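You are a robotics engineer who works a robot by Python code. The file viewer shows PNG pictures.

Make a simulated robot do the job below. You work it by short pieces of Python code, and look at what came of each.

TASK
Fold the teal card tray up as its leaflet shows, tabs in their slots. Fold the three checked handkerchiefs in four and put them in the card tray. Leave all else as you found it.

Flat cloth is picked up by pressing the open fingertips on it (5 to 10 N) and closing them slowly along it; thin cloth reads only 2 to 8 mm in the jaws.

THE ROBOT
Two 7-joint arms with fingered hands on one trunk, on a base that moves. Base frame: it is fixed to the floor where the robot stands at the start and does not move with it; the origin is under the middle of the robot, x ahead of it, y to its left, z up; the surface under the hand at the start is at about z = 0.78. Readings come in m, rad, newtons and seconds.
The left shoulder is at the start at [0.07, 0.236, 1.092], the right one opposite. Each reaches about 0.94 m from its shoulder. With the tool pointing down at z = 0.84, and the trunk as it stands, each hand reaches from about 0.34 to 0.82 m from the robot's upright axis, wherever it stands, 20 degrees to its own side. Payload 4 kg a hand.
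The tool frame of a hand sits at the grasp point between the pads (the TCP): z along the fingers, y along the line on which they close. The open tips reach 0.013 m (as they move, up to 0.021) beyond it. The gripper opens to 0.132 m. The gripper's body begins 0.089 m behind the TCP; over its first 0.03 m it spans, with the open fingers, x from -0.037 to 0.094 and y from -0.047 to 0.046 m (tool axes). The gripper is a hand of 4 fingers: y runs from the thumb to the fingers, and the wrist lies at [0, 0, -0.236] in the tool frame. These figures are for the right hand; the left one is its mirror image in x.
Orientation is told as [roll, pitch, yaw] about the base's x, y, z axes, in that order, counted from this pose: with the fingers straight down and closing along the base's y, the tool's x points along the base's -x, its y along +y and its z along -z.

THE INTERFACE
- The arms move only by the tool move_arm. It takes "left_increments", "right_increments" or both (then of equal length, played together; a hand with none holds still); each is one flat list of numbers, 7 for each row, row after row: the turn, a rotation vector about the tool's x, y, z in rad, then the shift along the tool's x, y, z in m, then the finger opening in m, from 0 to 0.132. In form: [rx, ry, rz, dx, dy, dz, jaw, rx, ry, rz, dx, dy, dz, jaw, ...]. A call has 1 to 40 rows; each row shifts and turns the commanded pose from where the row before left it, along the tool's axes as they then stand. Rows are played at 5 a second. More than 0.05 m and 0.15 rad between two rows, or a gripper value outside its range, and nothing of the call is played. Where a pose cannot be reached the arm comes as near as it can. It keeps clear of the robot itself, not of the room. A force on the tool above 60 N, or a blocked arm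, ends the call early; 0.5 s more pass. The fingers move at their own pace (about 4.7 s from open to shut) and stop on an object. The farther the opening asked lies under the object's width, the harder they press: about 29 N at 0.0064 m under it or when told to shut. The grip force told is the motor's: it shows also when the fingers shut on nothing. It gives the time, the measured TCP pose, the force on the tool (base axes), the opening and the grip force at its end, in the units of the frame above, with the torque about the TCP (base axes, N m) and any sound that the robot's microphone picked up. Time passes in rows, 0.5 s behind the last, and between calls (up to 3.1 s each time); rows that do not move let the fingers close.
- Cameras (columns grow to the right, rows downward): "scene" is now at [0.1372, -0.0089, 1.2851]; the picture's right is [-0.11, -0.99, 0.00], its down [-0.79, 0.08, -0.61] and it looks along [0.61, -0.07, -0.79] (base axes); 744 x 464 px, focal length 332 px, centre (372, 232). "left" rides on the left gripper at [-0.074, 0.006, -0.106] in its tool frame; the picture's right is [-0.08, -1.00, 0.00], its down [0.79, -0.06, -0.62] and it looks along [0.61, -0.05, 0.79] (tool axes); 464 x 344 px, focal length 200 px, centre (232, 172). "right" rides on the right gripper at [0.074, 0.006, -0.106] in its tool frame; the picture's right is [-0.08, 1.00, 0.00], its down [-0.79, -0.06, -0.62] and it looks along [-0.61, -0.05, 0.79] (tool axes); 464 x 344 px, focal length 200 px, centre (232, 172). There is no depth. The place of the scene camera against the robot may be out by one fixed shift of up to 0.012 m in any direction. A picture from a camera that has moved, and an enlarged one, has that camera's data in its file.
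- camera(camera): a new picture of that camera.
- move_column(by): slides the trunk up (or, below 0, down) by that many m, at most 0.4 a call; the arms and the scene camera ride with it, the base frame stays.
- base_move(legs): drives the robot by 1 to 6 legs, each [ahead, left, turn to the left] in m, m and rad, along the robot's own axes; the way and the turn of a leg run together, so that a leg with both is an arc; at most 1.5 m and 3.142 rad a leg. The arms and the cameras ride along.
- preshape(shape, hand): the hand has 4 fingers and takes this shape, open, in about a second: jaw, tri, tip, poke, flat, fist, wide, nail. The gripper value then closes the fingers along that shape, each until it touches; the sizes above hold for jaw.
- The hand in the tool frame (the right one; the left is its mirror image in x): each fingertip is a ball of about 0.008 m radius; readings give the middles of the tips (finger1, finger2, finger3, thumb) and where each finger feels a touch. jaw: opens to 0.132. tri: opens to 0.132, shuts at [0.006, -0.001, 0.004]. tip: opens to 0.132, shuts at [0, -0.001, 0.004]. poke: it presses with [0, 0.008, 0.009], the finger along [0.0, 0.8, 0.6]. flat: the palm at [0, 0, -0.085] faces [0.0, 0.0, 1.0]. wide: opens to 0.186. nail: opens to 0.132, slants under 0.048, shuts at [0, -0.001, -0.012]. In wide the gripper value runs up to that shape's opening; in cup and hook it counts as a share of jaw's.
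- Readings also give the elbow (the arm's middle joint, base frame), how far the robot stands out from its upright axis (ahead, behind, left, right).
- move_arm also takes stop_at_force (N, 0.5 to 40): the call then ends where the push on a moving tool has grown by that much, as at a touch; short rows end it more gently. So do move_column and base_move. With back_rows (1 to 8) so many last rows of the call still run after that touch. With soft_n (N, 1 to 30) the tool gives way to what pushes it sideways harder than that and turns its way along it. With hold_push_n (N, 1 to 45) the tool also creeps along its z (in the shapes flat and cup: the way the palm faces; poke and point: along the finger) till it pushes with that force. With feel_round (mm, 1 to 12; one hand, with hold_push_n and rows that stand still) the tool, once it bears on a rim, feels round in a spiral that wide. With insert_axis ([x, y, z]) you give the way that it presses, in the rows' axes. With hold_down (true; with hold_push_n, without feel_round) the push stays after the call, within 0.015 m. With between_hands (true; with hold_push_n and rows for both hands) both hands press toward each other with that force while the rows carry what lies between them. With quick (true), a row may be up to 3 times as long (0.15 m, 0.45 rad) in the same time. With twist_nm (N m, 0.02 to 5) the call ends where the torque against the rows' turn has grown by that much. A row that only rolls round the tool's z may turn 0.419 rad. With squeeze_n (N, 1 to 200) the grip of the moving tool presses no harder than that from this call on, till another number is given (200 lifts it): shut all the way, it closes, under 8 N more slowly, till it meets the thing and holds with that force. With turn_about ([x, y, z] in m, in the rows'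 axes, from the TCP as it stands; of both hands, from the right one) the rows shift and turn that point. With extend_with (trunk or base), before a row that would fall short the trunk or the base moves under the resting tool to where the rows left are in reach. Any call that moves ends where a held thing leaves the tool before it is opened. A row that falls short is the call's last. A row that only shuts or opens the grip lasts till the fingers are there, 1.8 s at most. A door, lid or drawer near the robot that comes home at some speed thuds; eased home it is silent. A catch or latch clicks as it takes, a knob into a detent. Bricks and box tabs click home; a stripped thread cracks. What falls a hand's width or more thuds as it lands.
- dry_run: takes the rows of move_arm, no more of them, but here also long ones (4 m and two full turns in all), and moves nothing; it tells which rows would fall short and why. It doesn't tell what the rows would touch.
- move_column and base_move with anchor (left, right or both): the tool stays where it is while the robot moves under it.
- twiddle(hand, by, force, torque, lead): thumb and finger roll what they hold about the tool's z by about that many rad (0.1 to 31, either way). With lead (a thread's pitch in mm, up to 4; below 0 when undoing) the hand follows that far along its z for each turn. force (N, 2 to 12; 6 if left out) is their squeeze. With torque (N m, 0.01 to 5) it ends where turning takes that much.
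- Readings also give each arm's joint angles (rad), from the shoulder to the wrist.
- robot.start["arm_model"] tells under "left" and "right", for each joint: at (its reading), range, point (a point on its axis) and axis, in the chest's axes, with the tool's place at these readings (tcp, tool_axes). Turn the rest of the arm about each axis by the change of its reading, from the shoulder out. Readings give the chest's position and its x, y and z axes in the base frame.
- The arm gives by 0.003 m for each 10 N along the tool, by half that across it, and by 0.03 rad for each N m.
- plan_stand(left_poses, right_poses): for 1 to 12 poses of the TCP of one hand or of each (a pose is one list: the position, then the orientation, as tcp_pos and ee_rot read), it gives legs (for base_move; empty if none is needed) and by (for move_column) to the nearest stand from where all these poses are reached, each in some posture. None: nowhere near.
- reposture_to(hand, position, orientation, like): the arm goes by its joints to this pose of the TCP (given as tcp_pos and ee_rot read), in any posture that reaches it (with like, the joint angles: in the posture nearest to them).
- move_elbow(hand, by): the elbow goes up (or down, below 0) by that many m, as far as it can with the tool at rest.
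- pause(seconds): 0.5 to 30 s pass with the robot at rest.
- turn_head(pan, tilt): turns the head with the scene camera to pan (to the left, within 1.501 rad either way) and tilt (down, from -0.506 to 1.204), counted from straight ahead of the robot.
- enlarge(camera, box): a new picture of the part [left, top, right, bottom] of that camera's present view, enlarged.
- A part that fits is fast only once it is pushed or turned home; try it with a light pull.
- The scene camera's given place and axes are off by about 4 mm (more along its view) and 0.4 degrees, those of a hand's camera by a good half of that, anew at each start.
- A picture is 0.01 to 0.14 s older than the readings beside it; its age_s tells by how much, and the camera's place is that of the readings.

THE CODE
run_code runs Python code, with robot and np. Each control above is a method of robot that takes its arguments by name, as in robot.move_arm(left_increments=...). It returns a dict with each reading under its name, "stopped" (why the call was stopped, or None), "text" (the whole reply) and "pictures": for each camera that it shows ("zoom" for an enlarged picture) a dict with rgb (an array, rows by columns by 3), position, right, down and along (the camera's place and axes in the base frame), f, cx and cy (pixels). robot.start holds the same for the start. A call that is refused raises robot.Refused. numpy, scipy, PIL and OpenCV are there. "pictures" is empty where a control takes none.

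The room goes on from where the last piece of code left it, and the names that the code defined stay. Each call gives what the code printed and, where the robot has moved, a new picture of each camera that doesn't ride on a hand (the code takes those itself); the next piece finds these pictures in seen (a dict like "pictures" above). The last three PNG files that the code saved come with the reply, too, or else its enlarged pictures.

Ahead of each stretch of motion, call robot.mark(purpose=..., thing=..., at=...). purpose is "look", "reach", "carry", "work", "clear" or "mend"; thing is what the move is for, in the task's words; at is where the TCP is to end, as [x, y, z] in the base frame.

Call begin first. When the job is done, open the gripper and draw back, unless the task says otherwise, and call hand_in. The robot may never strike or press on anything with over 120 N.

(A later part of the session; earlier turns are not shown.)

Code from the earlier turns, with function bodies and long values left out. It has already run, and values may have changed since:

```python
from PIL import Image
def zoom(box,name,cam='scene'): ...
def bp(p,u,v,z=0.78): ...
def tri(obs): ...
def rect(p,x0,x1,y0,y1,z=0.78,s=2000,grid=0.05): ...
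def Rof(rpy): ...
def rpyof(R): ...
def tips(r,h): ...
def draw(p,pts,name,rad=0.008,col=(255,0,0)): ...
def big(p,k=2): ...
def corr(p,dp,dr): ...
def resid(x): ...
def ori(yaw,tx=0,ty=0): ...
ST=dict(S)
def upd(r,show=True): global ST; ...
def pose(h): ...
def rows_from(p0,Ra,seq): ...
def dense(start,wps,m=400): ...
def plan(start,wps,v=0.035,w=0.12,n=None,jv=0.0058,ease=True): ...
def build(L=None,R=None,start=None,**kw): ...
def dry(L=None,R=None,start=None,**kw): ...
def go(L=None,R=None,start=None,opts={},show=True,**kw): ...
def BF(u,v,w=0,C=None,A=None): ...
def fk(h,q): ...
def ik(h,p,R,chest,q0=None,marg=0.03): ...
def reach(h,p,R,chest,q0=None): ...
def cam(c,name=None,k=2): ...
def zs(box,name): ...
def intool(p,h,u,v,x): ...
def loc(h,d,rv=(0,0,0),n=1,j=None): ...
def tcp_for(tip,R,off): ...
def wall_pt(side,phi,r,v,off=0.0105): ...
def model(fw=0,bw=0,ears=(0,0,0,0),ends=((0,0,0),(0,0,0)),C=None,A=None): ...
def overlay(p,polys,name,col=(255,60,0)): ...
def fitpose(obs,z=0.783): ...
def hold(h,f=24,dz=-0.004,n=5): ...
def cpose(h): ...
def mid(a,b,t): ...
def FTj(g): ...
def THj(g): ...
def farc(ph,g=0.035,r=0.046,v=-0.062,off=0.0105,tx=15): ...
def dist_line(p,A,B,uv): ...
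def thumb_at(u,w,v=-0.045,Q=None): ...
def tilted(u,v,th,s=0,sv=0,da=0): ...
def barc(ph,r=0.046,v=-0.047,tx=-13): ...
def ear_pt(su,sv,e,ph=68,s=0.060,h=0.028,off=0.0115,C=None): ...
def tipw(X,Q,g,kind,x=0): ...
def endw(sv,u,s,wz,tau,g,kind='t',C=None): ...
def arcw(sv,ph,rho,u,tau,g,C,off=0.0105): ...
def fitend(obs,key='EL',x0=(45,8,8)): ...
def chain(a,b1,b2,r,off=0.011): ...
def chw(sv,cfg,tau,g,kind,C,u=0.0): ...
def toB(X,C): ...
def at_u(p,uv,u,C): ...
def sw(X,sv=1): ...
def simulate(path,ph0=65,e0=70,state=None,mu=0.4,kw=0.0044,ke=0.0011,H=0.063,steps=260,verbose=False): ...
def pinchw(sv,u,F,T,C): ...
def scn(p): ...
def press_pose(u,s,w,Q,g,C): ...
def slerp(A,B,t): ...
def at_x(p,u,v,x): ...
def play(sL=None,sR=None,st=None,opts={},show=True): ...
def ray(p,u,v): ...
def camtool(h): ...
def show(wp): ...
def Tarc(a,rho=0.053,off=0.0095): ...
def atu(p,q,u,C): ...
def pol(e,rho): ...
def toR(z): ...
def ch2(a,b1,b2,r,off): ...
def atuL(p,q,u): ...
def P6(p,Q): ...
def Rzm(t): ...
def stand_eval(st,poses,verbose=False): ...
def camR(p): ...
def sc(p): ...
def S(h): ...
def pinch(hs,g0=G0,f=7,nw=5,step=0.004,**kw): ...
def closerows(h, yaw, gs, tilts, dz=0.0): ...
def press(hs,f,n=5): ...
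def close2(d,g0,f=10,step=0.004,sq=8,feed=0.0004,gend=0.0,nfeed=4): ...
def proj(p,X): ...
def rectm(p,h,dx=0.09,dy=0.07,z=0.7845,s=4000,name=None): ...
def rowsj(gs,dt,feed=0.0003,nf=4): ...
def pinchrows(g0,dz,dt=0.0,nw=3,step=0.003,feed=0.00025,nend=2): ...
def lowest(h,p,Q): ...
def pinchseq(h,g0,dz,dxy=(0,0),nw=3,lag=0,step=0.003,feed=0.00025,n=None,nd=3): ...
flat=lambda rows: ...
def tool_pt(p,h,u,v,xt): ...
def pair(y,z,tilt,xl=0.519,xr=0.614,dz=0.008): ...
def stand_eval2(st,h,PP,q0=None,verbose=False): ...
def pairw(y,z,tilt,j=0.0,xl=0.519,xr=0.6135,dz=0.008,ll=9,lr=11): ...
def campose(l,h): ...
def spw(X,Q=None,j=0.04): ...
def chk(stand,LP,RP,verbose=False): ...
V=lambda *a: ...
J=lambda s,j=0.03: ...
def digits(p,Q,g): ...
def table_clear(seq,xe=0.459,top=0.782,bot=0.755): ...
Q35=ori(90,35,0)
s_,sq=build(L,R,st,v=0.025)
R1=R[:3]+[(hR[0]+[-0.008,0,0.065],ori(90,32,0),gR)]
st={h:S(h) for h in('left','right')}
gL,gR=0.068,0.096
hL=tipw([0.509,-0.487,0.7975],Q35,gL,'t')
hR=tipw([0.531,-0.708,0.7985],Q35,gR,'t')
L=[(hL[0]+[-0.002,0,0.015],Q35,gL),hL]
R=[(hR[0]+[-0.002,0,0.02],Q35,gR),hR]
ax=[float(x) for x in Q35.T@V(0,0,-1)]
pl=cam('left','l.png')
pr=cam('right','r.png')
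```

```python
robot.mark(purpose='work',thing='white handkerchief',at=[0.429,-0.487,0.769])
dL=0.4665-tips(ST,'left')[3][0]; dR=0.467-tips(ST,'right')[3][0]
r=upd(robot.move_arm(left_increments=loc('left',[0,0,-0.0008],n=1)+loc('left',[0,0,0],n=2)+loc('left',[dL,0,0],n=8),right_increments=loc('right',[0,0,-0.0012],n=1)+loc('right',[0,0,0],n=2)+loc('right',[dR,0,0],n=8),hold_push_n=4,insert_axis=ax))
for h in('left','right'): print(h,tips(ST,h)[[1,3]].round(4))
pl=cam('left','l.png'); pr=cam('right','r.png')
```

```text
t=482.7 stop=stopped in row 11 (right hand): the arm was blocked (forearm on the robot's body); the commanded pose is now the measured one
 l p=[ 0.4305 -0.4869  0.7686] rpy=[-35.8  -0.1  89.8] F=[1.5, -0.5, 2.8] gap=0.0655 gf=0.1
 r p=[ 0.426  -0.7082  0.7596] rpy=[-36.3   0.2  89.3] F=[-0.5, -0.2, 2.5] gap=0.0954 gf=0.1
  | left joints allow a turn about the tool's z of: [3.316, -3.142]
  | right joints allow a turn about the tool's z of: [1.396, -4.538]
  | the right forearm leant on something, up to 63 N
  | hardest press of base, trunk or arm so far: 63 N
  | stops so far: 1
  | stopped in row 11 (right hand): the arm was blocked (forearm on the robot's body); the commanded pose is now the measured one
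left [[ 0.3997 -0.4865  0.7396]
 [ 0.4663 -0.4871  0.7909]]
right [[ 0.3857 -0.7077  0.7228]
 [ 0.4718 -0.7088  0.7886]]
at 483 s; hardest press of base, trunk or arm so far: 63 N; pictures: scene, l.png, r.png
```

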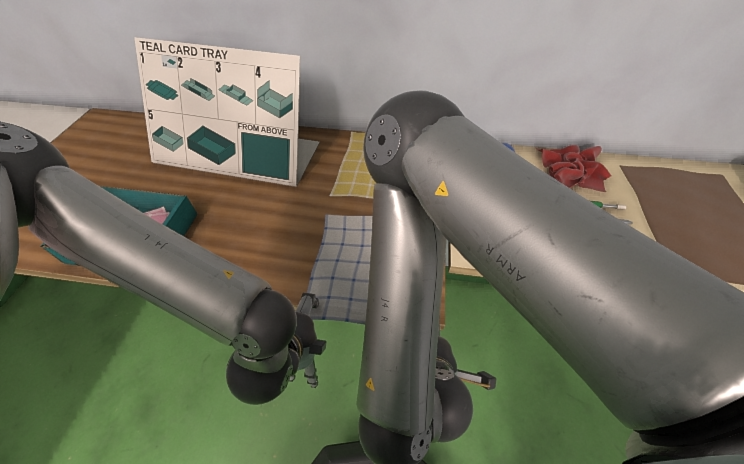

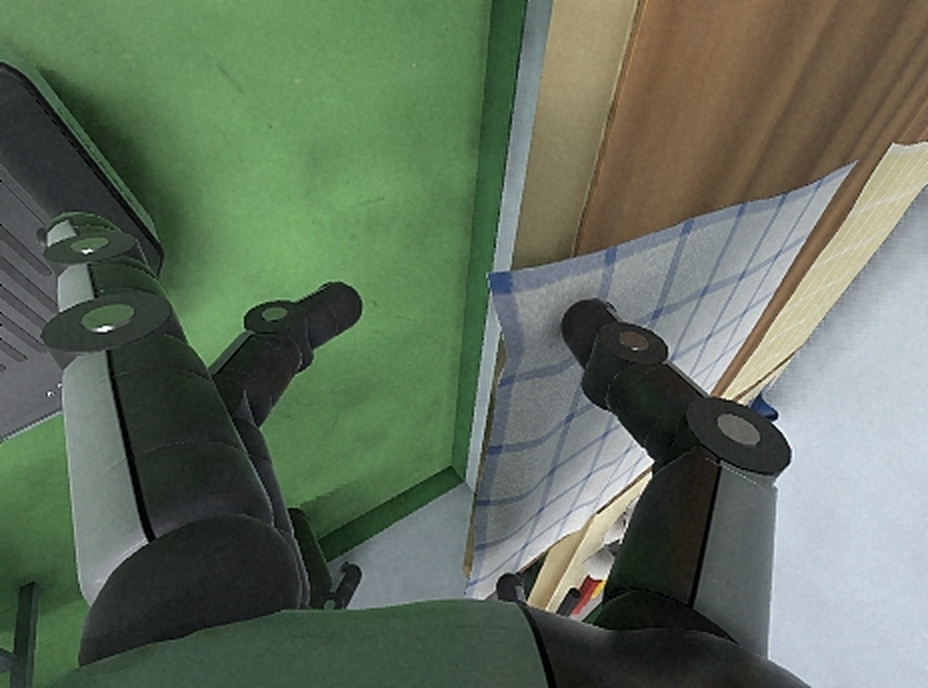

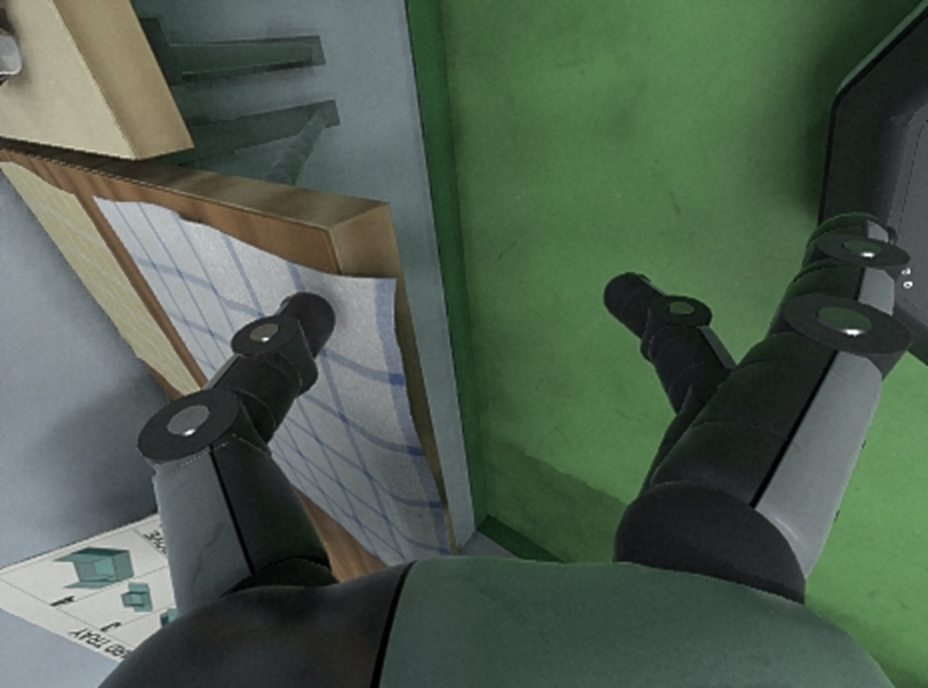

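```python
print(r['text'])
robot.mark(purpose='mend',thing='white handkerchief',at=[float(x) for x in pose('right')[0]])
r=upd(robot.base_move(legs=[[-0.075,0,0]],anchor='both'))
print(r['text'])
for h in('left','right'): print(h,tips(ST,h)[[1,3]].round(4))
pl=cam('left','l.png'); pr=cam('right','r.png')
```

```text
time: 482.7
left_tcp_pos: [0.4305, -0.4869, 0.7686]
left_ee_rot: [-0.625, -0.001, 1.567]
left_force: [1.5, -0.5, 2.8]
left_torque: [0.07, 0.01, 0.04]
left_finger_gap: 0.0655
left_finger_force: 0.1
left_shape: tip
left_fingertips: [[-0.0228, 0.0991, -0.01], [-0.0003, 0.0419, 0.0055], [0.0233, 0.102, -0.0116], [0.0, -0.0421, 0.0029]]
left_joint angles: [1.566, 0.269, -2.238, 2.3, -1.14, -1.054, 0.147]
left_elbow: [0.3721, -0.2598, 1.174]
right_tcp_pos: [0.426, -0.7082, 0.7596]
right_ee_rot: [-0.633, 0.003, 1.559]
right_force: [-0.5, -0.2, 2.5]
right_torque: [-0.04, -0.27, 0.01]
right_finger_gap: 0.0954
right_finger_force: 0.1
right_shape: tip
right_fingertips: [[0.0222, 0.1022, -0.0119], [-0.0001, 0.0543, 0.0058], [-0.0229, 0.1014, -0.0115], [0.0001, -0.0541, 0.0037]]
right_joint angles: [1.644, -0.391, -2.557, 2.377, -1.491, -0.714, 1.653]
right_elbow: [0.4489, -0.6438, 1.1922]
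left joints allow a turn about the tool's z of: [3.316, -3.142]
right joints allow a turn about the tool's z of: [1.396, -4.538]
the right forearm leant on something, up to 63 N
trunk travel left (down, up): [-0.674, 0.266]
robot x, y, heading: [0.0547, -0.6568, 0.265]
stands out: [0.49, 0.29, 0.39, 0.31]
chest position: [0.0566, -0.6588, 1.1948]
chest axes: [[0.9655, 0.2602, -0.0027], [-0.2602, 0.9655, -0.0007], [0.0024, 0.0013, 1.0]]
head pan, tilt: [-0.106, 0.906]
hardest press of base, trunk or arm so far: 63 N
stops so far: 1
stopped in row 11 (right hand): the arm was blocked (forearm on the robot's body); the commanded pose is now the measured one
t=484.7 stop=None
 l p=[ 0.4305 -0.487   0.7682] rpy=[-35.7  -0.2  89.9] F=[0.5, -0.5, 1.2] gap=0.0675 gf=0.1
 r p=[ 0.4241 -0.7083  0.7589] rpy=[-36.    0.2  89.6] F=[0.0, 0.1, 1.0] gap=0.0962 gf=0.0
  | the right forearm leant on something, up to 44 N
  | hardest press of base, trunk or arm so far: 63 N
  | stops so far: 1
time: 484.7
left_tcp_pos: [0.4305, -0.487, 0.7682]
left_ee_rot: [-0.623, -0.004, 1.569]
left_force: [0.5, -0.5, 1.2]
left_torque: [0.1, 0.02, 0.08]
left_finger_gap: 0.0675
left_finger_force: 0.1
left_shape: tip
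left_fingertips: [[-0.0228, 0.0991, -0.01], [-0.0003, 0.0419, 0.0055], [0.0233, 0.102, -0.0116], [0.0002, -0.0439, 0.0024]]
left_joint angles: [1.639, 0.387, -2.26, 2.142, -0.785, -0.892, -0.295]
left_elbow: [0.2798, -0.2431, 1.1991]
right_tcp_pos: [0.4241, -0.7083, 0.7589]
right_ee_rot: [-0.628, 0.004, 1.564]
right_force: [0.0, 0.1, 1.0]
right_torque: [-0.07, -0.15, 0.01]
right_finger_gap: 0.0962
right_finger_force: 0.0
right_shape: tip
right_fingertips: [[0.0222, 0.1022, -0.0119], [-0.0001, 0.0543, 0.0058], [-0.0229, 0.1014, -0.0115], [-0.0001, -0.0575, 0.0033]]
right_joint angles: [1.763, -0.148, -2.536, 2.244, -1.227, -0.747, 1.133]
right_elbow: [0.4209, -0.734, 1.2349]
the right forearm leant on something, up to 44 N
trunk travel left (down, up): [-0.675, 0.265]
robot x, y, heading: [-0.0178, -0.6773, 0.266]
stands out: [0.53, 0.29, 0.42, 0.3]
chest position: [-0.0156, -0.6785, 1.1956]
chest axes: [[0.9655, 0.2604, -0.0023], [-0.2604, 0.9655, -0.0005], [0.0021, 0.0011, 1.0]]
head pan, tilt: [-0.106, 0.906]
hardest press of base, trunk or arm so far: 63 N
stops so far: 1
left [[ 0.3997 -0.4865  0.7393]
 [ 0.4676 -0.4874  0.7919]]
right [[ 0.3836 -0.7081  0.7223]
 [ 0.4726 -0.7084  0.79  ]]
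at 485 s; hardest press of base, trunk or arm so far: 63 N; pictures: scene, l.png, r.png
```

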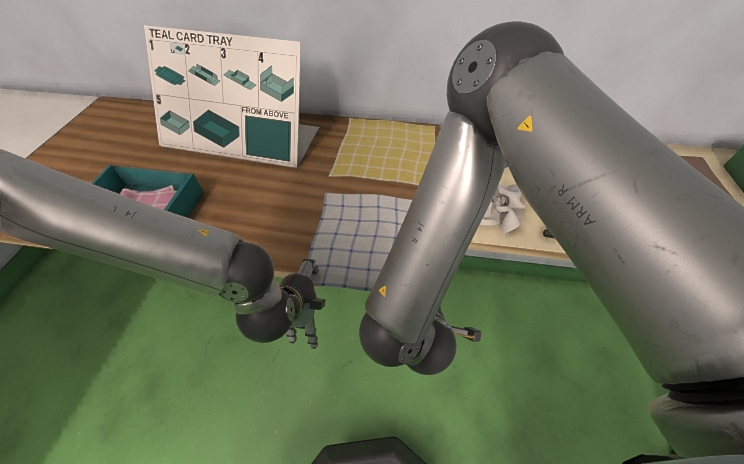

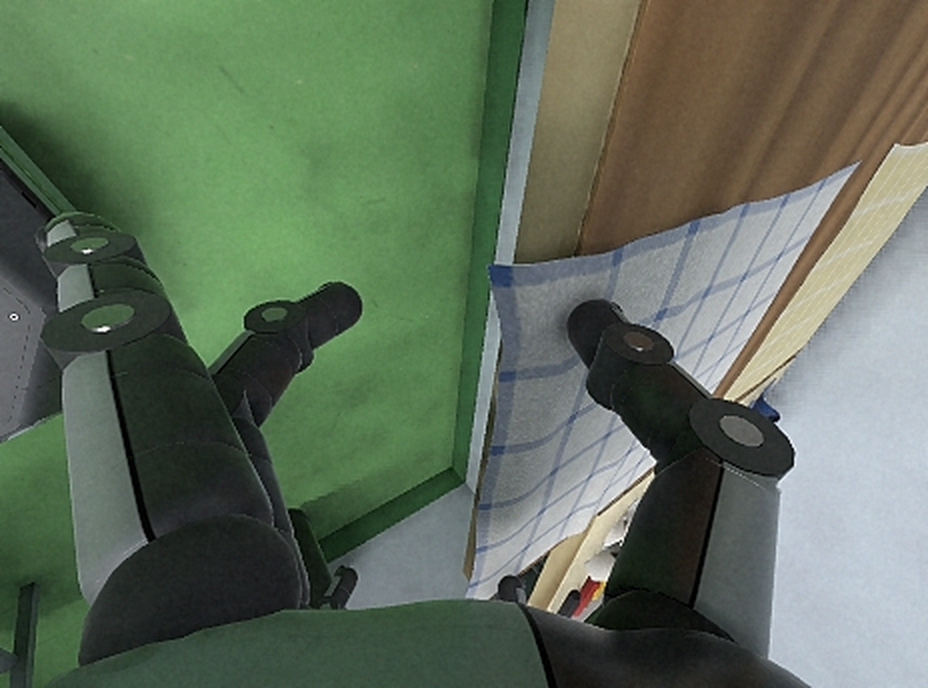

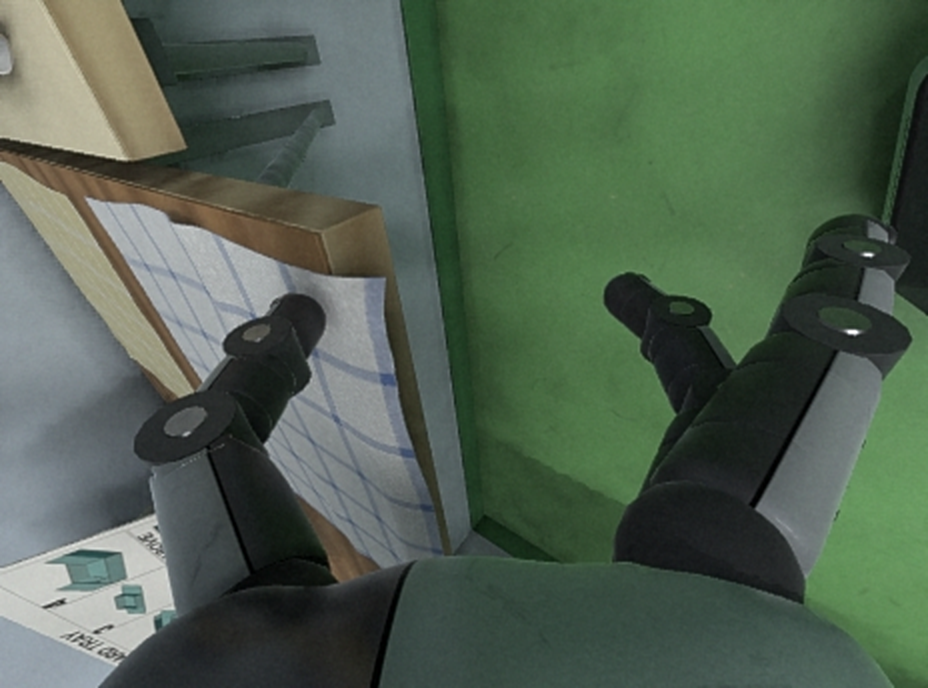

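```python
def at_y(p,u,v,y):
    o,d=ray(p,u,v); return o+d*(y-o[1])/d[1]
for y in (-0.465,-0.467,-0.469): print('L corner',at_y(pl,489,265,y).round(4),'edge at table',at_y(pl,575,255,y).round(4))
print('L table edge',bp(pl,578,254,0.7815).round(4),bp(pl,640,0,0.7815).round(4))
for y in (-0.726,-0.728,-0.730): print('R corner',at_y(pr,384,279,y).round(4),'edge at table',at_y(pr,330,275,y).round(4))
print('R table corner',bp(pr,320,232,0.7825).round(4),bp(pr,330,274,0.7825).round(4))
print('tri Lcorner',tri([(pl,489,265),(pr,447,553)]),'Rcorner',tri([(pr,384,279),(pl,469,593)]))
```

```text
L corner [ 0.4317 -0.465   0.7755] edge at table [ 0.4591 -0.465   0.7825]
L corner [ 0.4344 -0.467   0.7725] edge at table [ 0.4629 -0.467   0.7798]
L corner [ 0.4371 -0.469   0.7695] edge at table [ 0.4666 -0.469   0.777 ]
L table edge [ 0.4618 -0.4657  0.7815] [ 0.4597 -0.407   0.7815]
R corner [ 0.4418 -0.726   0.7734] edge at table [ 0.4592 -0.726   0.7796]
R corner [ 0.4388 -0.728   0.7759] edge at table [ 0.4555 -0.728   0.7819]
R corner [ 0.4357 -0.73    0.7783] edge at table [ 0.4519 -0.73    0.7841]
R table corner [ 0.4528 -0.7421  0.7825] [ 0.4544 -0.7289  0.7825]
tri Lcorner (array([ 0.4626, -0.4853,  0.7492]), [np.float64(0.005587149079749678), np.float64(0.0055871490797498894)]) Rcorner (array([ 0.45  , -0.7221,  0.7711]), [np.float64(0.0033564997328435595), np.float64(0.0033564997328436076)])
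at 485 s; hardest press of base, trunk or arm so far: 63 N; pictures: none, as the robot has not moved
```

```python
st={h:S(h) for h in('left','right')}
def scoop(xe,y,Q,zt):
    dz=zt-0.782
    return [tipw([xe-0.028,y,0.760+dz],Q,0.05,'f'),tipw([xe-0.0135,y,0.765+dz],Q,0.042,'f'),tipw([xe-0.0125,y,0.780+dz],Q,0.024,'f'),tipw([xe-0.012,y,0.788+dz],Q,0.0,'f')]
L0=[(st['left'][0]+[-0.004,0,-0.0008],st['left'][1],0.068)]; R0=[(st['right'][0]+[-0.013,0,-0.0008],st['right'][1],0.096)]
L1=[tipw([0.464,-0.487,0.798],Q35,0.064,'t')]+scoop(0.461,-0.487,Q35,0.7815)
R1=[tipw([0.460,-0.708,0.797],Q35,0.090,'t'),tipw([0.470,-0.708,0.799],Q35,0.065,'t')]+scoop(0.4555,-0.708,Q35,0.7815)
d=dry(L0+L1,R0+R1,start=st,v=0.008,jv=0.005)
s_,sq=build(L0+L1,R0+R1,st,v=0.008,jv=0.005)
for h,xe in (('left',0.461),('right',0.4555)): print(h,table_clear(sq[h][5:],xe=xe,top=0.7815))
```

```text
24 rows: every row is in reach
left fingertips at the last pose, as now bent (base frame): [[0.367, -0.464, 0.746], [0.421, -0.487, 0.768], [0.362, -0.51, 0.747], [0.491, -0.487, 0.819]]
right fingertips at the last pose, as now bent (base frame): [[0.357, -0.732, 0.747], [0.406, -0.709, 0.759], [0.358, -0.686, 0.747], [0.497, -0.708, 0.826]]
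left [('f', (0.0013, 13)), ('t', (0.0061, 18)), ('fd', (0.0207, 7)), ('td', (0.0245, 0))]
right [('f', (0.0013, 14)), ('t', (0.0061, 18)), ('fd', (0.0207, 10)), ('td', (0.0232, 0))]
at 485 s; hardest press of base, trunk or arm so far: 63 N; pictures: scene
```

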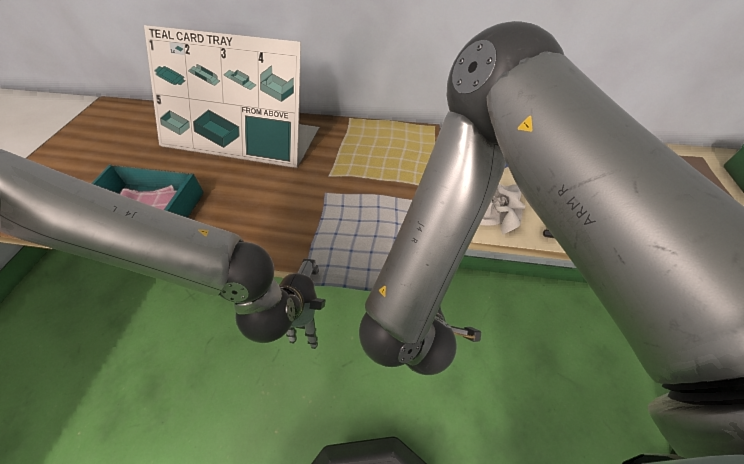

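```python
robot.mark(purpose='reach',thing='white handkerchief',at=[float(x) for x in L1[-1][0]])
r=go(L0+L1[:3],R0+R1[:4],start=st,v=0.008,jv=0.005)
for h in('left','right'): print(h,tips(ST,h)[[1,3]].round(4),ST[h+'_joint angles'])
pl=cam('left','l.png'); pr=cam('right','r.png')
```

```text
t=488.2 stop=None
 l p=[ 0.4687 -0.487   0.7846] rpy=[-35.    0.   89.9] F=[0.5, -0.6, 0.3] gap=0.0431 gf=0.1
 r p=[ 0.4638 -0.7085  0.7851] rpy=[-35.   0.  90.] F=[-0.5, 0.0, -0.8] gap=0.0410 gf=0.2
  | left joints allow a turn about the tool's z of: [2.793, -6.283]
  | right joints allow a turn about the tool's z of: [2.269, -3.84]
  | hardest press of base, trunk or arm so far: 63 N
  | stops so far: 1
Traceback (most recent call last):
  File "code253", line 3, in <module>
    for h in('left','right'): print(h,tips(ST,h)[[1,3]].round(4),ST[h+'_joint angles'])
                                      ~~~~^^^^^^
  File "code8", line 10, in tips
    R=Rof(r[h+'_ee_rot']);return np.array(r[h+'_tcp_pos'])+np.array(r[h+'_fingertips'])@R.T
  File "code8", line 4, in Rof
    def Rof(rpy): return Rot.from_euler('xyz',rpy).as_matrix()@R0
                         ~~~~~~~~~~~~~~~~~~~~~~~~~~~~~~~~~~~~~^~~
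ValueError: setting an array element with a sequence. The requested array has an inhomogeneous shape after 2 dimensions. The detected shape was (1, 3) + inhomogeneous part.
at 488 s; hardest press of base, trunk or arm so far: 63 N; pictures: scene
```

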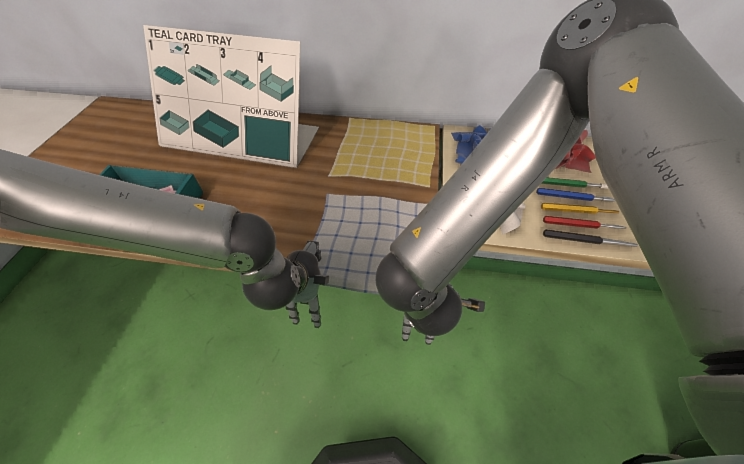

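```python
R0=np.diag([-1.,1.,-1.])
print(np.abs(ori(90,35,0)-Q35).max(), np.abs(pose('left')[1]-Q35).max())
for h in('left','right'): print(h,tips(ST,h)[[1,3]].round(4),ST[h+'_joint angles'])
pl=cam('left','l.png'); pr=cam('right','r.png')
```

```text
0.0 0.0017963258288350283
left [[ 0.4482 -0.4861  0.7642]
 [ 0.4956 -0.4874  0.7999]] [1.634, 0.422, -2.154, 2.065, -0.829, -0.787, -0.374]
right [[ 0.4443 -0.7086  0.7645]
 [ 0.4918 -0.7077  0.7998]] [1.808, 0.11, -2.421, 2.238, -1.206, -0.735, 0.827]
at 488 s; hardest press of base, trunk or arm so far: 63 N; pictures: l.png, r.png
```

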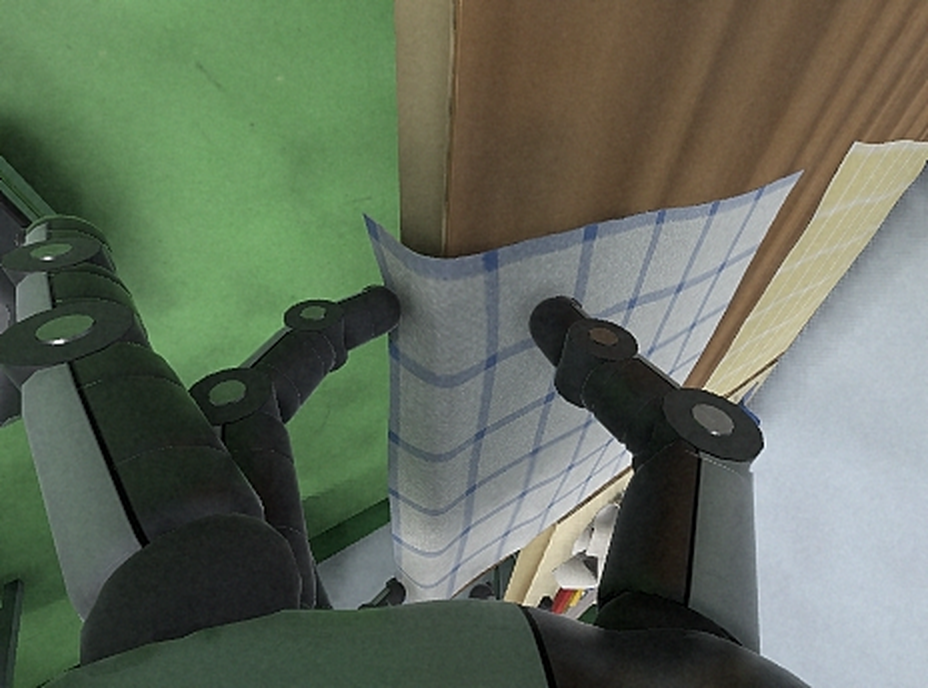

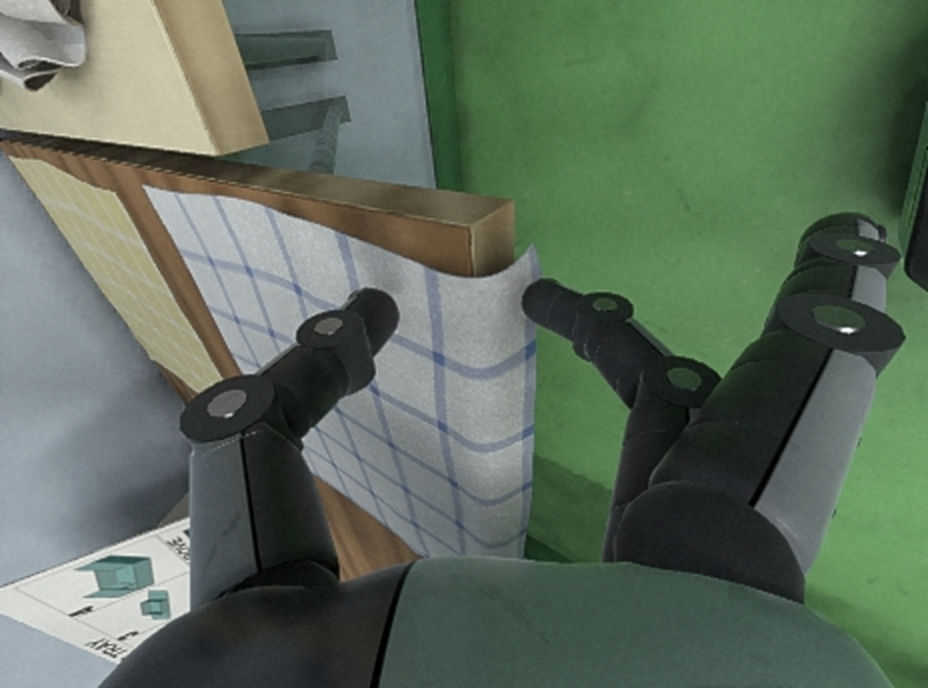

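```python
print('L table edge',bp(pl,445,255,0.7815).round(4),bp(pl,458,0,0.7815).round(4))
for y in (-0.464,-0.467):
    print('L',[at_y(pl,*uv,y).round(4) for uv in [(363,213),(385,237),(405,251),(425,257),(445,257),(490,252)]])
print('R table corner',bp(pr,470,225,0.7825).round(4),bp(pr,472,275,0.7825).round(4))
for y in (-0.727,-0.730):
    print('R',[at_y(pr,*uv,y).round(4) for uv in [(531,243),(520,261),(500,274),(475,277),(430,267)]])
print('table bottom corner', at_y(pr,514,199,bp(pr,470,225,0.7825)[1]).round(4))
zl=zoom([160,90,260,190],'zl.png','left'); zr=zoom([205,95,305,195],'zr.png','right')
```

```text
L table edge [ 0.4621 -0.4649  0.7815] [ 0.4622 -0.4102  0.7815]
L [array([ 0.4538, -0.464 ,  0.7452]), array([ 0.4517, -0.464 ,  0.7652]), array([ 0.4525, -0.464 ,  0.7759]), array([ 0.4555, -0.464 ,  0.7816]), array([ 0.4604, -0.464 ,  0.784 ]), array([ 0.4738, -0.464 ,  0.7871])]
L [array([ 0.4568, -0.467 ,  0.7377]), array([ 0.4547, -0.467 ,  0.7589]), array([ 0.4555, -0.467 ,  0.7703]), array([ 0.4587, -0.467 ,  0.7763]), array([ 0.4639, -0.467 ,  0.7789]), array([ 0.4781, -0.467 ,  0.7822])]
R table corner [ 0.4611 -0.74    0.7825] [ 0.4617 -0.7243  0.7825]
R [array([ 0.4536, -0.727 ,  0.7603]), array([ 0.4507, -0.727 ,  0.7729]), array([ 0.4519, -0.727 ,  0.7824]), array([ 0.4573, -0.727 ,  0.7871]), array([ 0.473 , -0.727 ,  0.7882])]
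R [array([ 0.4506, -0.73  ,  0.7662]), array([ 0.4478, -0.73  ,  0.7781]), array([ 0.449 , -0.73  ,  0.7871]), array([ 0.4541, -0.73  ,  0.7915]), array([ 0.469 , -0.73  ,  0.7926])]
table bottom corner [ 0.4602 -0.74    0.7596]
at 488 s; hardest press of base, trunk or arm so far: 63 N; pictures: zl.png, zr.png
```

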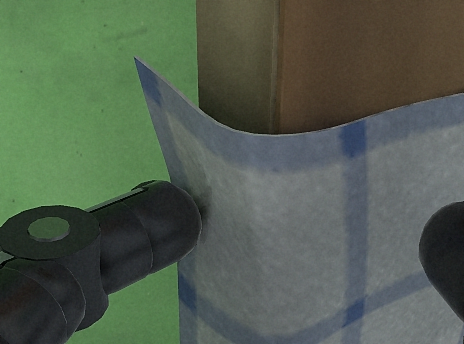

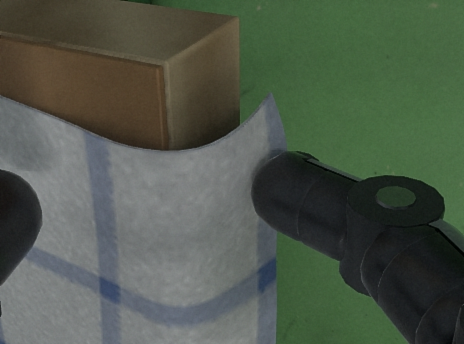

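```python
st={h:S(h) for h in('left','right')}
Lw=[tipw([0.494,-0.487,0.796],Q35,0.082,'t')]; Rw=[tipw([0.494,-0.708,0.796],Q35,0.082,'t')]
d=dry(Lw,Rw,start=st,v=0.008,jv=0.005)
robot.mark(purpose='mend',thing='white handkerchief',at=[float(x) for x in Lw[-1][0]])
r=go(Lw,Rw,start=st,v=0.008,jv=0.005)
for h in('left','right'): print(h,tips(ST,h)[[1,3]].round(4))
pl=cam('left','l.png'); pr=cam('right','r.png')
```

```text
11 rows: every row is in reach
left fingertips at the last pose, as now bent (base frame): [[0.36, -0.465, 0.722], [0.429, -0.487, 0.75], [0.36, -0.511, 0.722], [0.477, -0.487, 0.786]]
right fingertips at the last pose, as now bent (base frame): [[0.361, -0.731, 0.721], [0.431, -0.708, 0.749], [0.362, -0.685, 0.721], [0.478, -0.708, 0.785]]
t=491.1 stop=None
 l p=[ 0.451  -0.4868  0.7705] rpy=[-35.1   0.   89.9] F=[0.7, -0.5, 0.3] gap=0.0796 gf=0.0
 r p=[ 0.4514 -0.7072  0.7707] rpy=[-35.   0.  90.] F=[-0.2, -0.1, -0.4] gap=0.0805 gf=0.1
  | left joints allow a turn about the tool's z of: [2.793, -6.283]
  | right joints allow a turn about the tool's z of: [2.094, -3.84]
  | hardest press of base, trunk or arm so far: 63 N
  | stops so far: 1
left [[ 0.4146 -0.4862  0.739 ]
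 [ 0.4927 -0.4863  0.7967]]
right [[ 0.4143 -0.7065  0.738 ]
 [ 0.4948 -0.7078  0.7956]]
at 491 s; hardest press of base, trunk or arm so far: 63 N; pictures: scene, l.png, r.png
```

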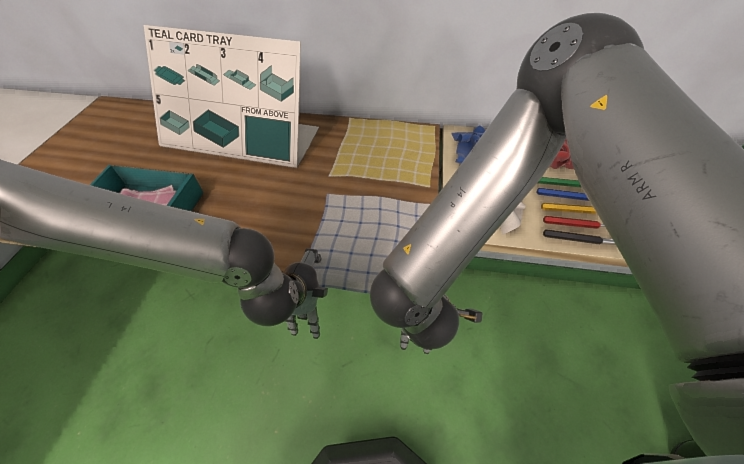

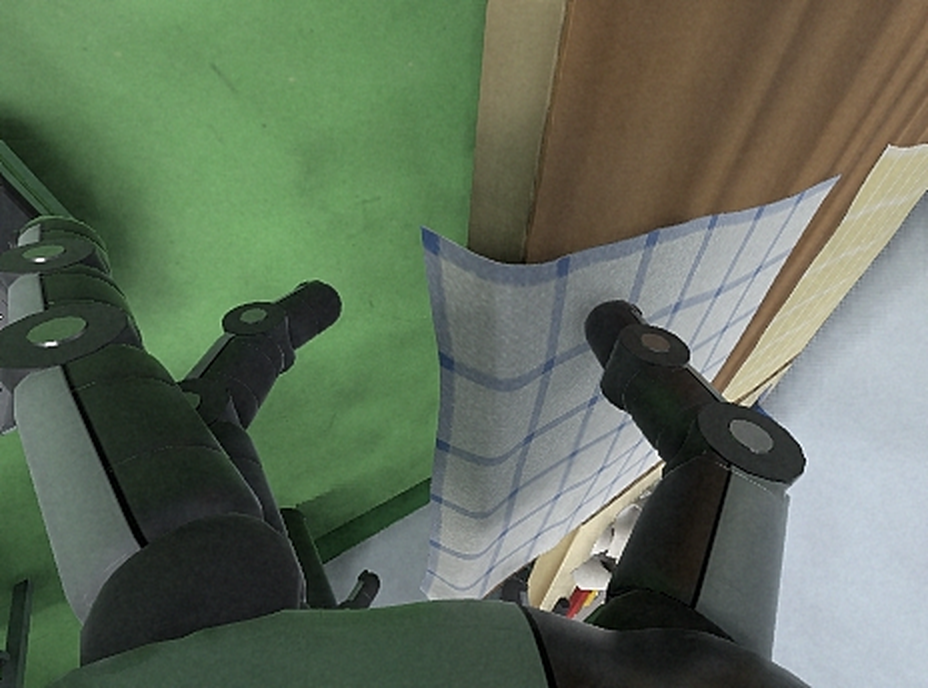

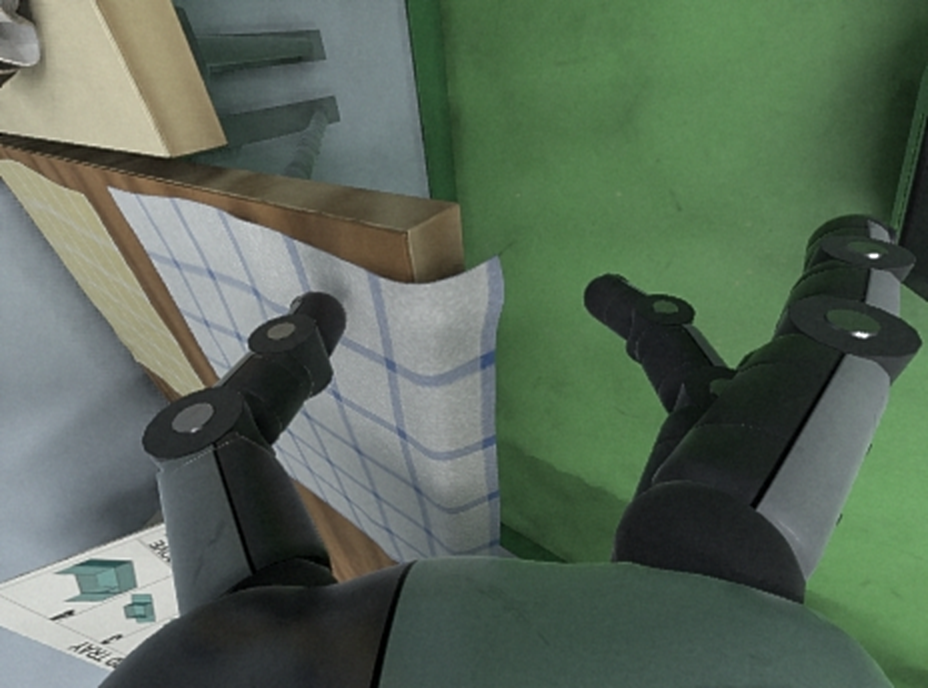

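```python
print('L table edge',bp(pl,526,262,0.7815).round(4),bp(pl,568,0,0.7815).round(4))
ye=bp(pl,526,262,0.7815)[1]
print('L side',[at_y(pl,*uv,ye).round(4) for uv in [(422,227),(450,243),(490,260),(526,264)]])
print('L edge @grip',at_y(pl,430,295,-0.487).round(4),' first line',at_y(pl,440,360,ye-0.045).round(4), 'second',at_y(pl,437,443,ye-0.09).round(4))
print('R table corner',bp(pr,408,231,0.7825).round(4),bp(pr,413,283,0.7825).round(4))
ye=bp(pr,413,283,0.7825)[1]
print('R side',[at_y(pr,*uv,ye).round(4) for uv in [(499,255),(465,272),(440,281),(413,283)]])
print('R edge @grip',at_y(pr,503,300,-0.708).round(4),at_y(pr,495,358,ye+0.041).round(4),at_y(pr,496,438,ye+0.086).round(4))
print('tri',tri([(pl,437,443),(pr,499,541)]),tri([(pl,432,502),(pr,498,497)]),tri([(pl,428,537),(pr,496,438)]))
```

```text
L table edge [ 0.4627 -0.4649  0.7815] [ 0.4608 -0.4087  0.7815]
L side [array([ 0.4488, -0.4649,  0.7475]), array([ 0.4502, -0.4649,  0.7615]), array([ 0.4541, -0.4649,  0.7758]), array([ 0.4618, -0.4649,  0.7824])]
L edge @grip [ 0.4488 -0.487   0.7532]  first line [ 0.4485 -0.5099  0.7617] second [ 0.4477 -0.5549  0.7637]
R table corner [ 0.4582 -0.7407  0.7825] [ 0.4598 -0.7248  0.7825]
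R side [array([ 0.4468, -0.7248,  0.7563]), array([ 0.45  , -0.7248,  0.7702]), array([ 0.4534, -0.7248,  0.7779]), array([ 0.4598, -0.7248,  0.7825])]
R edge @grip [ 0.4462 -0.708   0.7554] [ 0.4482 -0.6838  0.7587] [ 0.4483 -0.6388  0.7604]
tri (array([ 0.4469, -0.5535,  0.7645]), [np.float64(0.00018615543912734977), np.float64(0.00018615543912752918)]) (array([ 0.4461, -0.5992,  0.7644]), [np.float64(9.999542225002701e-06), np.float64(9.999542225125633e-06)]) (array([ 0.447 , -0.6408,  0.7614]), [np.float64(0.0004800720113899348), np.float64(0.00048007201138992314)])
at 491 s; hardest press of base, trunk or arm so far: 63 N; pictures: none, as the robot has not moved
```

```python
base=(-0.0178,-0.6773,15.2,1.195)
for t in (45,50,55):
    Q=ori(90,t,0)
    Lp=[tipw([0.48,-0.487,0.80],Q,0.07,'t'),tipw([0.466,-0.487,0.791],Q,0.06,'t'),tipw([0.460,-0.487,0.796],Q,0.0,'t')]
    Rp=[tipw([0.48,-0.708,0.80],Q,0.07,'t'),tipw([0.466,-0.708,0.791],Q,0.06,'t'),tipw([0.460,-0.708,0.796],Q,0.0,'t')]
    for b in (base,(-0.06,-0.69,15.2,1.195),(-0.0178,-0.6773,15.2,1.10)):
        print(t,b); chk(b,Lp[1:2],Rp[1:2],verbose=True)
    st={h:S(h) for h in('left','right')}
    dry(Lp,Rp,start=st,v=0.01)
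```

```text
45 (-0.0178, -0.6773, 15.2, 1.195)
   left [ 0.436 -0.487  0.766] 0.0 [ 1.61  0.37 -2.38  2.15 -0.5  -1.12 -0.46] 0.18 2
   right [ 0.436 -0.708  0.766] 0.0979 [ 1.69 -0.19 -2.54  2.22 -1.44 -0.8   1.3 ] 0.03 2
45 (-0.06, -0.69, 15.2, 1.195)
   left [ 0.436 -0.487  0.766] 0.0 [ 1.63  0.4  -2.37  2.05 -0.41 -1.   -0.58] 0.19 2
   right [ 0.436 -0.708  0.766] 0.0 [ 1.67 -0.08 -2.51  2.12 -1.4  -0.85  1.11] 0.06 2
45 (-0.0178, -0.6773, 15.2, 1.1)
   left [ 0.436 -0.487  0.766] 0.0001 [ 1.68  0.45 -2.06  2.32 -1.13 -1.   -0.05] 0.19 3
   right [ 0.436 -0.708  0.766] 0.0 [ 1.98 -0.25 -2.43  2.46 -1.44 -0.63  1.44] 0.03 4
17 rows: right hand would fall short: row 5 (row 5: joint 3, 5 at its end (1 is at the shoulder); short by 0.008 m and 0.017 rad; another posture of the arm reaches the last pose; with extend_with the robot looks for a place from which the rows are in reach)
left fingertips at the last pose, as now bent (base frame): [[0.369, -0.465, 0.729], [0.42, -0.488, 0.756], [0.37, -0.511, 0.729], [0.488, -0.487, 0.826]]
right fingertips at the last pose, as now bent (base frame): [[0.369, -0.732, 0.728], [0.42, -0.709, 0.753], [0.372, -0.686, 0.728], [0.488, -0.709, 0.825]]
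50 (-0.0178, -0.6773, 15.2, 1.195)
   left [ 0.438 -0.487  0.764] 0.0001 [ 1.63  0.31 -2.54  2.15 -0.17 -1.23 -0.64] 0.03 2
   right [ 0.438 -0.708  0.764] 0.2556 [ 1.68 -0.19 -2.54  2.19 -1.44 -0.79  1.29] 0.03 2
50 (-0.06, -0.69, 15.2, 1.195)
   left [ 0.438 -0.487  0.764] 0.0001 [ 1.65  0.33 -2.52  2.05 -0.17 -1.1  -0.66] 0.05 2
   right [ 0.438 -0.708  0.764] 0.1025 [ 1.65 -0.12 -2.54  2.09 -1.44 -0.87  1.17] 0.03 2
50 (-0.0178, -0.6773, 15.2, 1.1)
   left [ 0.438 -0.487  0.764] 0.0 [ 1.65  0.44 -2.1   2.32 -1.09 -1.15 -0.07] 0.19 3
   right [ 0.438 -0.708  0.764] 0.0645 [ 1.98 -0.37 -2.49  2.44 -1.44 -0.63  1.56] 0.03 4
17 rows: right hand would fall short: row 3, 4 (row 3: joint 3, 5 at its end (1 is at the shoulder); short by 0.002 m and 0.07 rad; another posture of the arm reaches the last pose; with extend_with the robot looks for a place from which the rows are in reach)
left fingertips at the last pose, as now bent (base frame): [[0.376, -0.465, 0.721], [0.424, -0.488, 0.752], [0.376, -0.511, 0.722], [0.485, -0.487, 0.828]]
right fingertips at the last pose, as now bent (base frame): [[0.376, -0.732, 0.721], [0.423, -0.709, 0.75], [0.378, -0.686, 0.72], [0.485, -0.709, 0.827]]
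55 (-0.0178, -0.6773, 15.2, 1.195)
   left [ 0.44  -0.487  0.761] 0.0855 [ 1.62  0.1  -2.54  2.11 -0.67 -1.34 -0.03] 0.03 2
   right [ 0.44  -0.708  0.761] 0.4131 [ 1.68 -0.19 -2.54  2.17 -1.44 -0.78  1.27] 0.03 2
55 (-0.06, -0.69, 15.2, 1.195)
   left [ 0.44  -0.487  0.761] 0.0001 [ 1.52  0.42 -2.54  2.03  0.34 -1.17 -1.2 ] 0.03 2
   right [ 0.44  -0.708  0.761] 0.2553 [ 1.64 -0.1  -2.54  2.06 -1.44 -0.91  1.14] 0.03 2
55 (-0.0178, -0.6773, 15.2, 1.1)
   left [ 0.44  -0.487  0.761] 0.0 [ 1.62  0.48 -2.18  2.33 -0.8  -1.3  -0.33] 0.19 3
   right [ 0.44  -0.708  0.761] 0.2156 [ 1.97 -0.37 -2.51  2.42 -1.44 -0.64  1.55] 0.03 1
17 rows: right hand would fall short: row 3, 4 (row 3: joint 3, 5 at its end (1 is at the shoulder); short by 0.003 m and 0.07 rad; another posture of the arm reaches the last pose; with extend_with the robot looks for a place from which the rows are in reach)
left fingertips at the last pose, as now bent (base frame): [[0.382, -0.465, 0.715], [0.427, -0.488, 0.749], [0.383, -0.511, 0.715], [0.482, -0.487, 0.83]]
right fingertips at the last pose, as now bent (base frame): [[0.382, -0.732, 0.714], [0.427, -0.709, 0.747], [0.384, -0.686, 0.713], [0.482, -0.709, 0.829]]
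at 491 s; hardest press of base, trunk or arm so far: 63 N; pictures: scene
```

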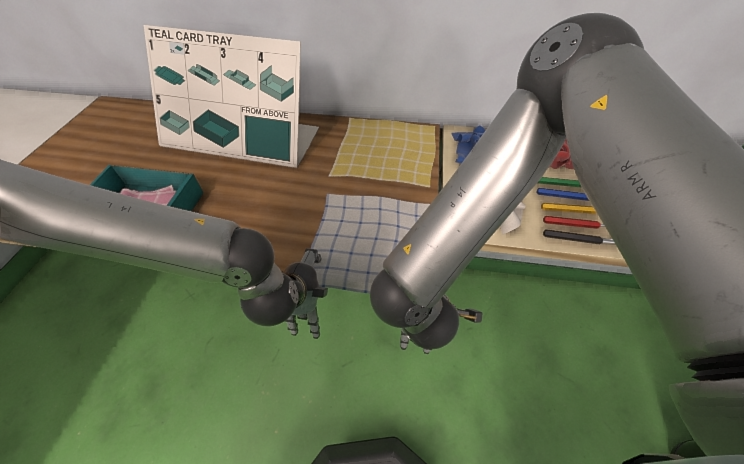

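```python
st={h:S(h) for h in('left','right')}
Q37=ori(90,37,0)
Lw=[tipw([0.485,-0.487,0.801],Q37,0.070,'t'),tipw([0.470,-0.487,0.799],Q37,0.060,'t'),tipw([0.470,-0.487,0.7935],Q37,0.060,'t')]
Rw=[tipw([0.485,-0.708,0.801],Q37,0.070,'t'),tipw([0.468,-0.708,0.799],Q37,0.060,'t'),tipw([0.468,-0.708,0.7935],Q37,0.060,'t')]
d=dry(Lw+[tipw([0.47,-0.487,0.788],Q37,0.06,'t')],Rw+[tipw([0.468,-0.708,0.788],Q37,0.06,'t')],start=st,v=0.01,jv=0.005)
if 'every row' in d['text']:
    r=go(Lw,Rw,start=st,v=0.01,jv=0.005,show=False); print(ST['right_joint angles'])
    ax=[float(x) for x in Q37.T@V(0,0,-1)]
    r=upd(robot.move_arm(**{h+'_increments':loc(h,[0,0,-0.0025],n=1)+loc(h,[0,0,0],n=3)+loc(h,[0.010,0,0],n=3) for h in('left','right')},hold_push_n=4,insert_axis=ax))
    for h in('left','right'): print(h,tips(ST,h)[[1,3]].round(4))
    pl=cam('left','l.png'); pr=cam('right','r.png')
```

```text
8 rows: every row is in reach
left fingertips at the last pose, as now bent (base frame): [[0.347, -0.465, 0.716], [0.4, -0.488, 0.735], [0.347, -0.511, 0.716], [0.478, -0.487, 0.796]]
right fingertips at the last pose, as now bent (base frame): [[0.345, -0.732, 0.715], [0.398, -0.709, 0.733], [0.347, -0.686, 0.714], [0.476, -0.709, 0.794]]
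[1.745, -0.049, -2.464, 2.262, -1.323, -0.777, 1.096]
t=494.9 stop=None
 l p=[ 0.4459 -0.4873  0.7697] rpy=[-37.2  -0.1  90.2] F=[-1.4, -0.4, 6.0] gap=0.0610 gf=0.1
 r p=[ 0.4439 -0.7075  0.7692] rpy=[-37.3  -0.2  90.1] F=[-1.8, -0.4, 3.0] gap=0.0603 gf=0.0
  | left joints allow a turn about the tool's z of: [2.793, -6.283]
  | right joints allow a turn about the tool's z of: [1.92, -4.014]
  | hardest press of base, trunk or arm so far: 63 N
  | stops so far: 1
left [[ 0.4187 -0.4874  0.7428]
 [ 0.4799 -0.4871  0.7912]]
right [[ 0.4168 -0.7068  0.7425]
 [ 0.4778 -0.7071  0.791 ]]
at 495 s; hardest press of base, trunk or arm so far: 63 N; pictures: scene, l.png, r.png
```

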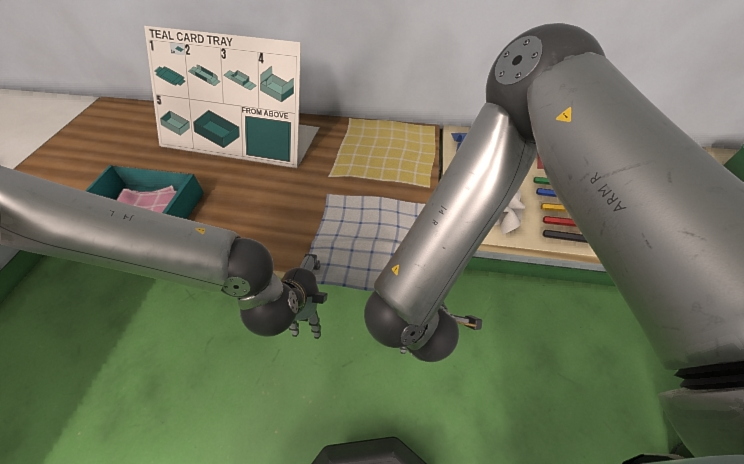

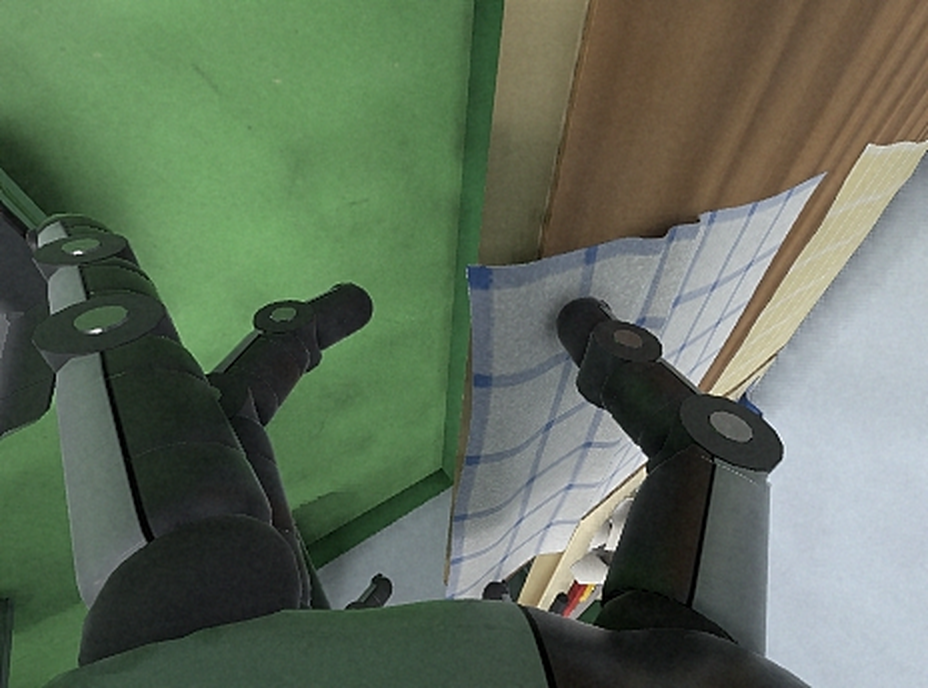

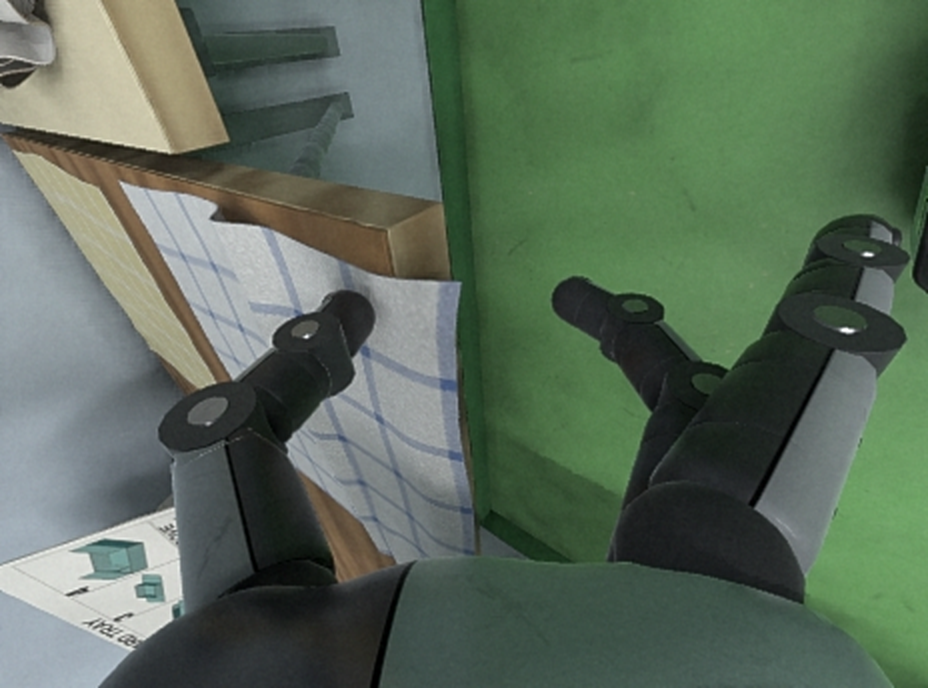

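```python
eL=bp(pl,541,257,0.7815); eR=bp(pr,394,277,0.7825); print(eL.round(4),eR.round(4),bp(pr,388,231,0.7825).round(4))
print('L corner',at_y(pl,467,265,eL[1]).round(4),'grip',at_y(pl,472,330,-0.487).round(4),at_y(pl,472,381,eL[1]-0.045).round(4))
print('R corner',at_y(pr,461,282,eR[1]).round(4),'grip',at_y(pr,458,335,-0.707).round(4),at_y(pr,456,385,eR[1]+0.041).round(4))
```

```text
[ 0.4622 -0.4646  0.7815] [ 0.4581 -0.7263  0.7825] [ 0.4565 -0.7407  0.7825]
L corner [ 0.4401 -0.4646  0.7752] grip [ 0.4438 -0.487   0.776 ] [ 0.4463 -0.5096  0.776 ]
R corner [ 0.4389 -0.7263  0.7751] grip [ 0.4417 -0.707   0.7758] [ 0.4439 -0.6853  0.7772]
at 495 s; hardest press of base, trunk or arm so far: 63 N; pictures: none, as the robot has not moved
```

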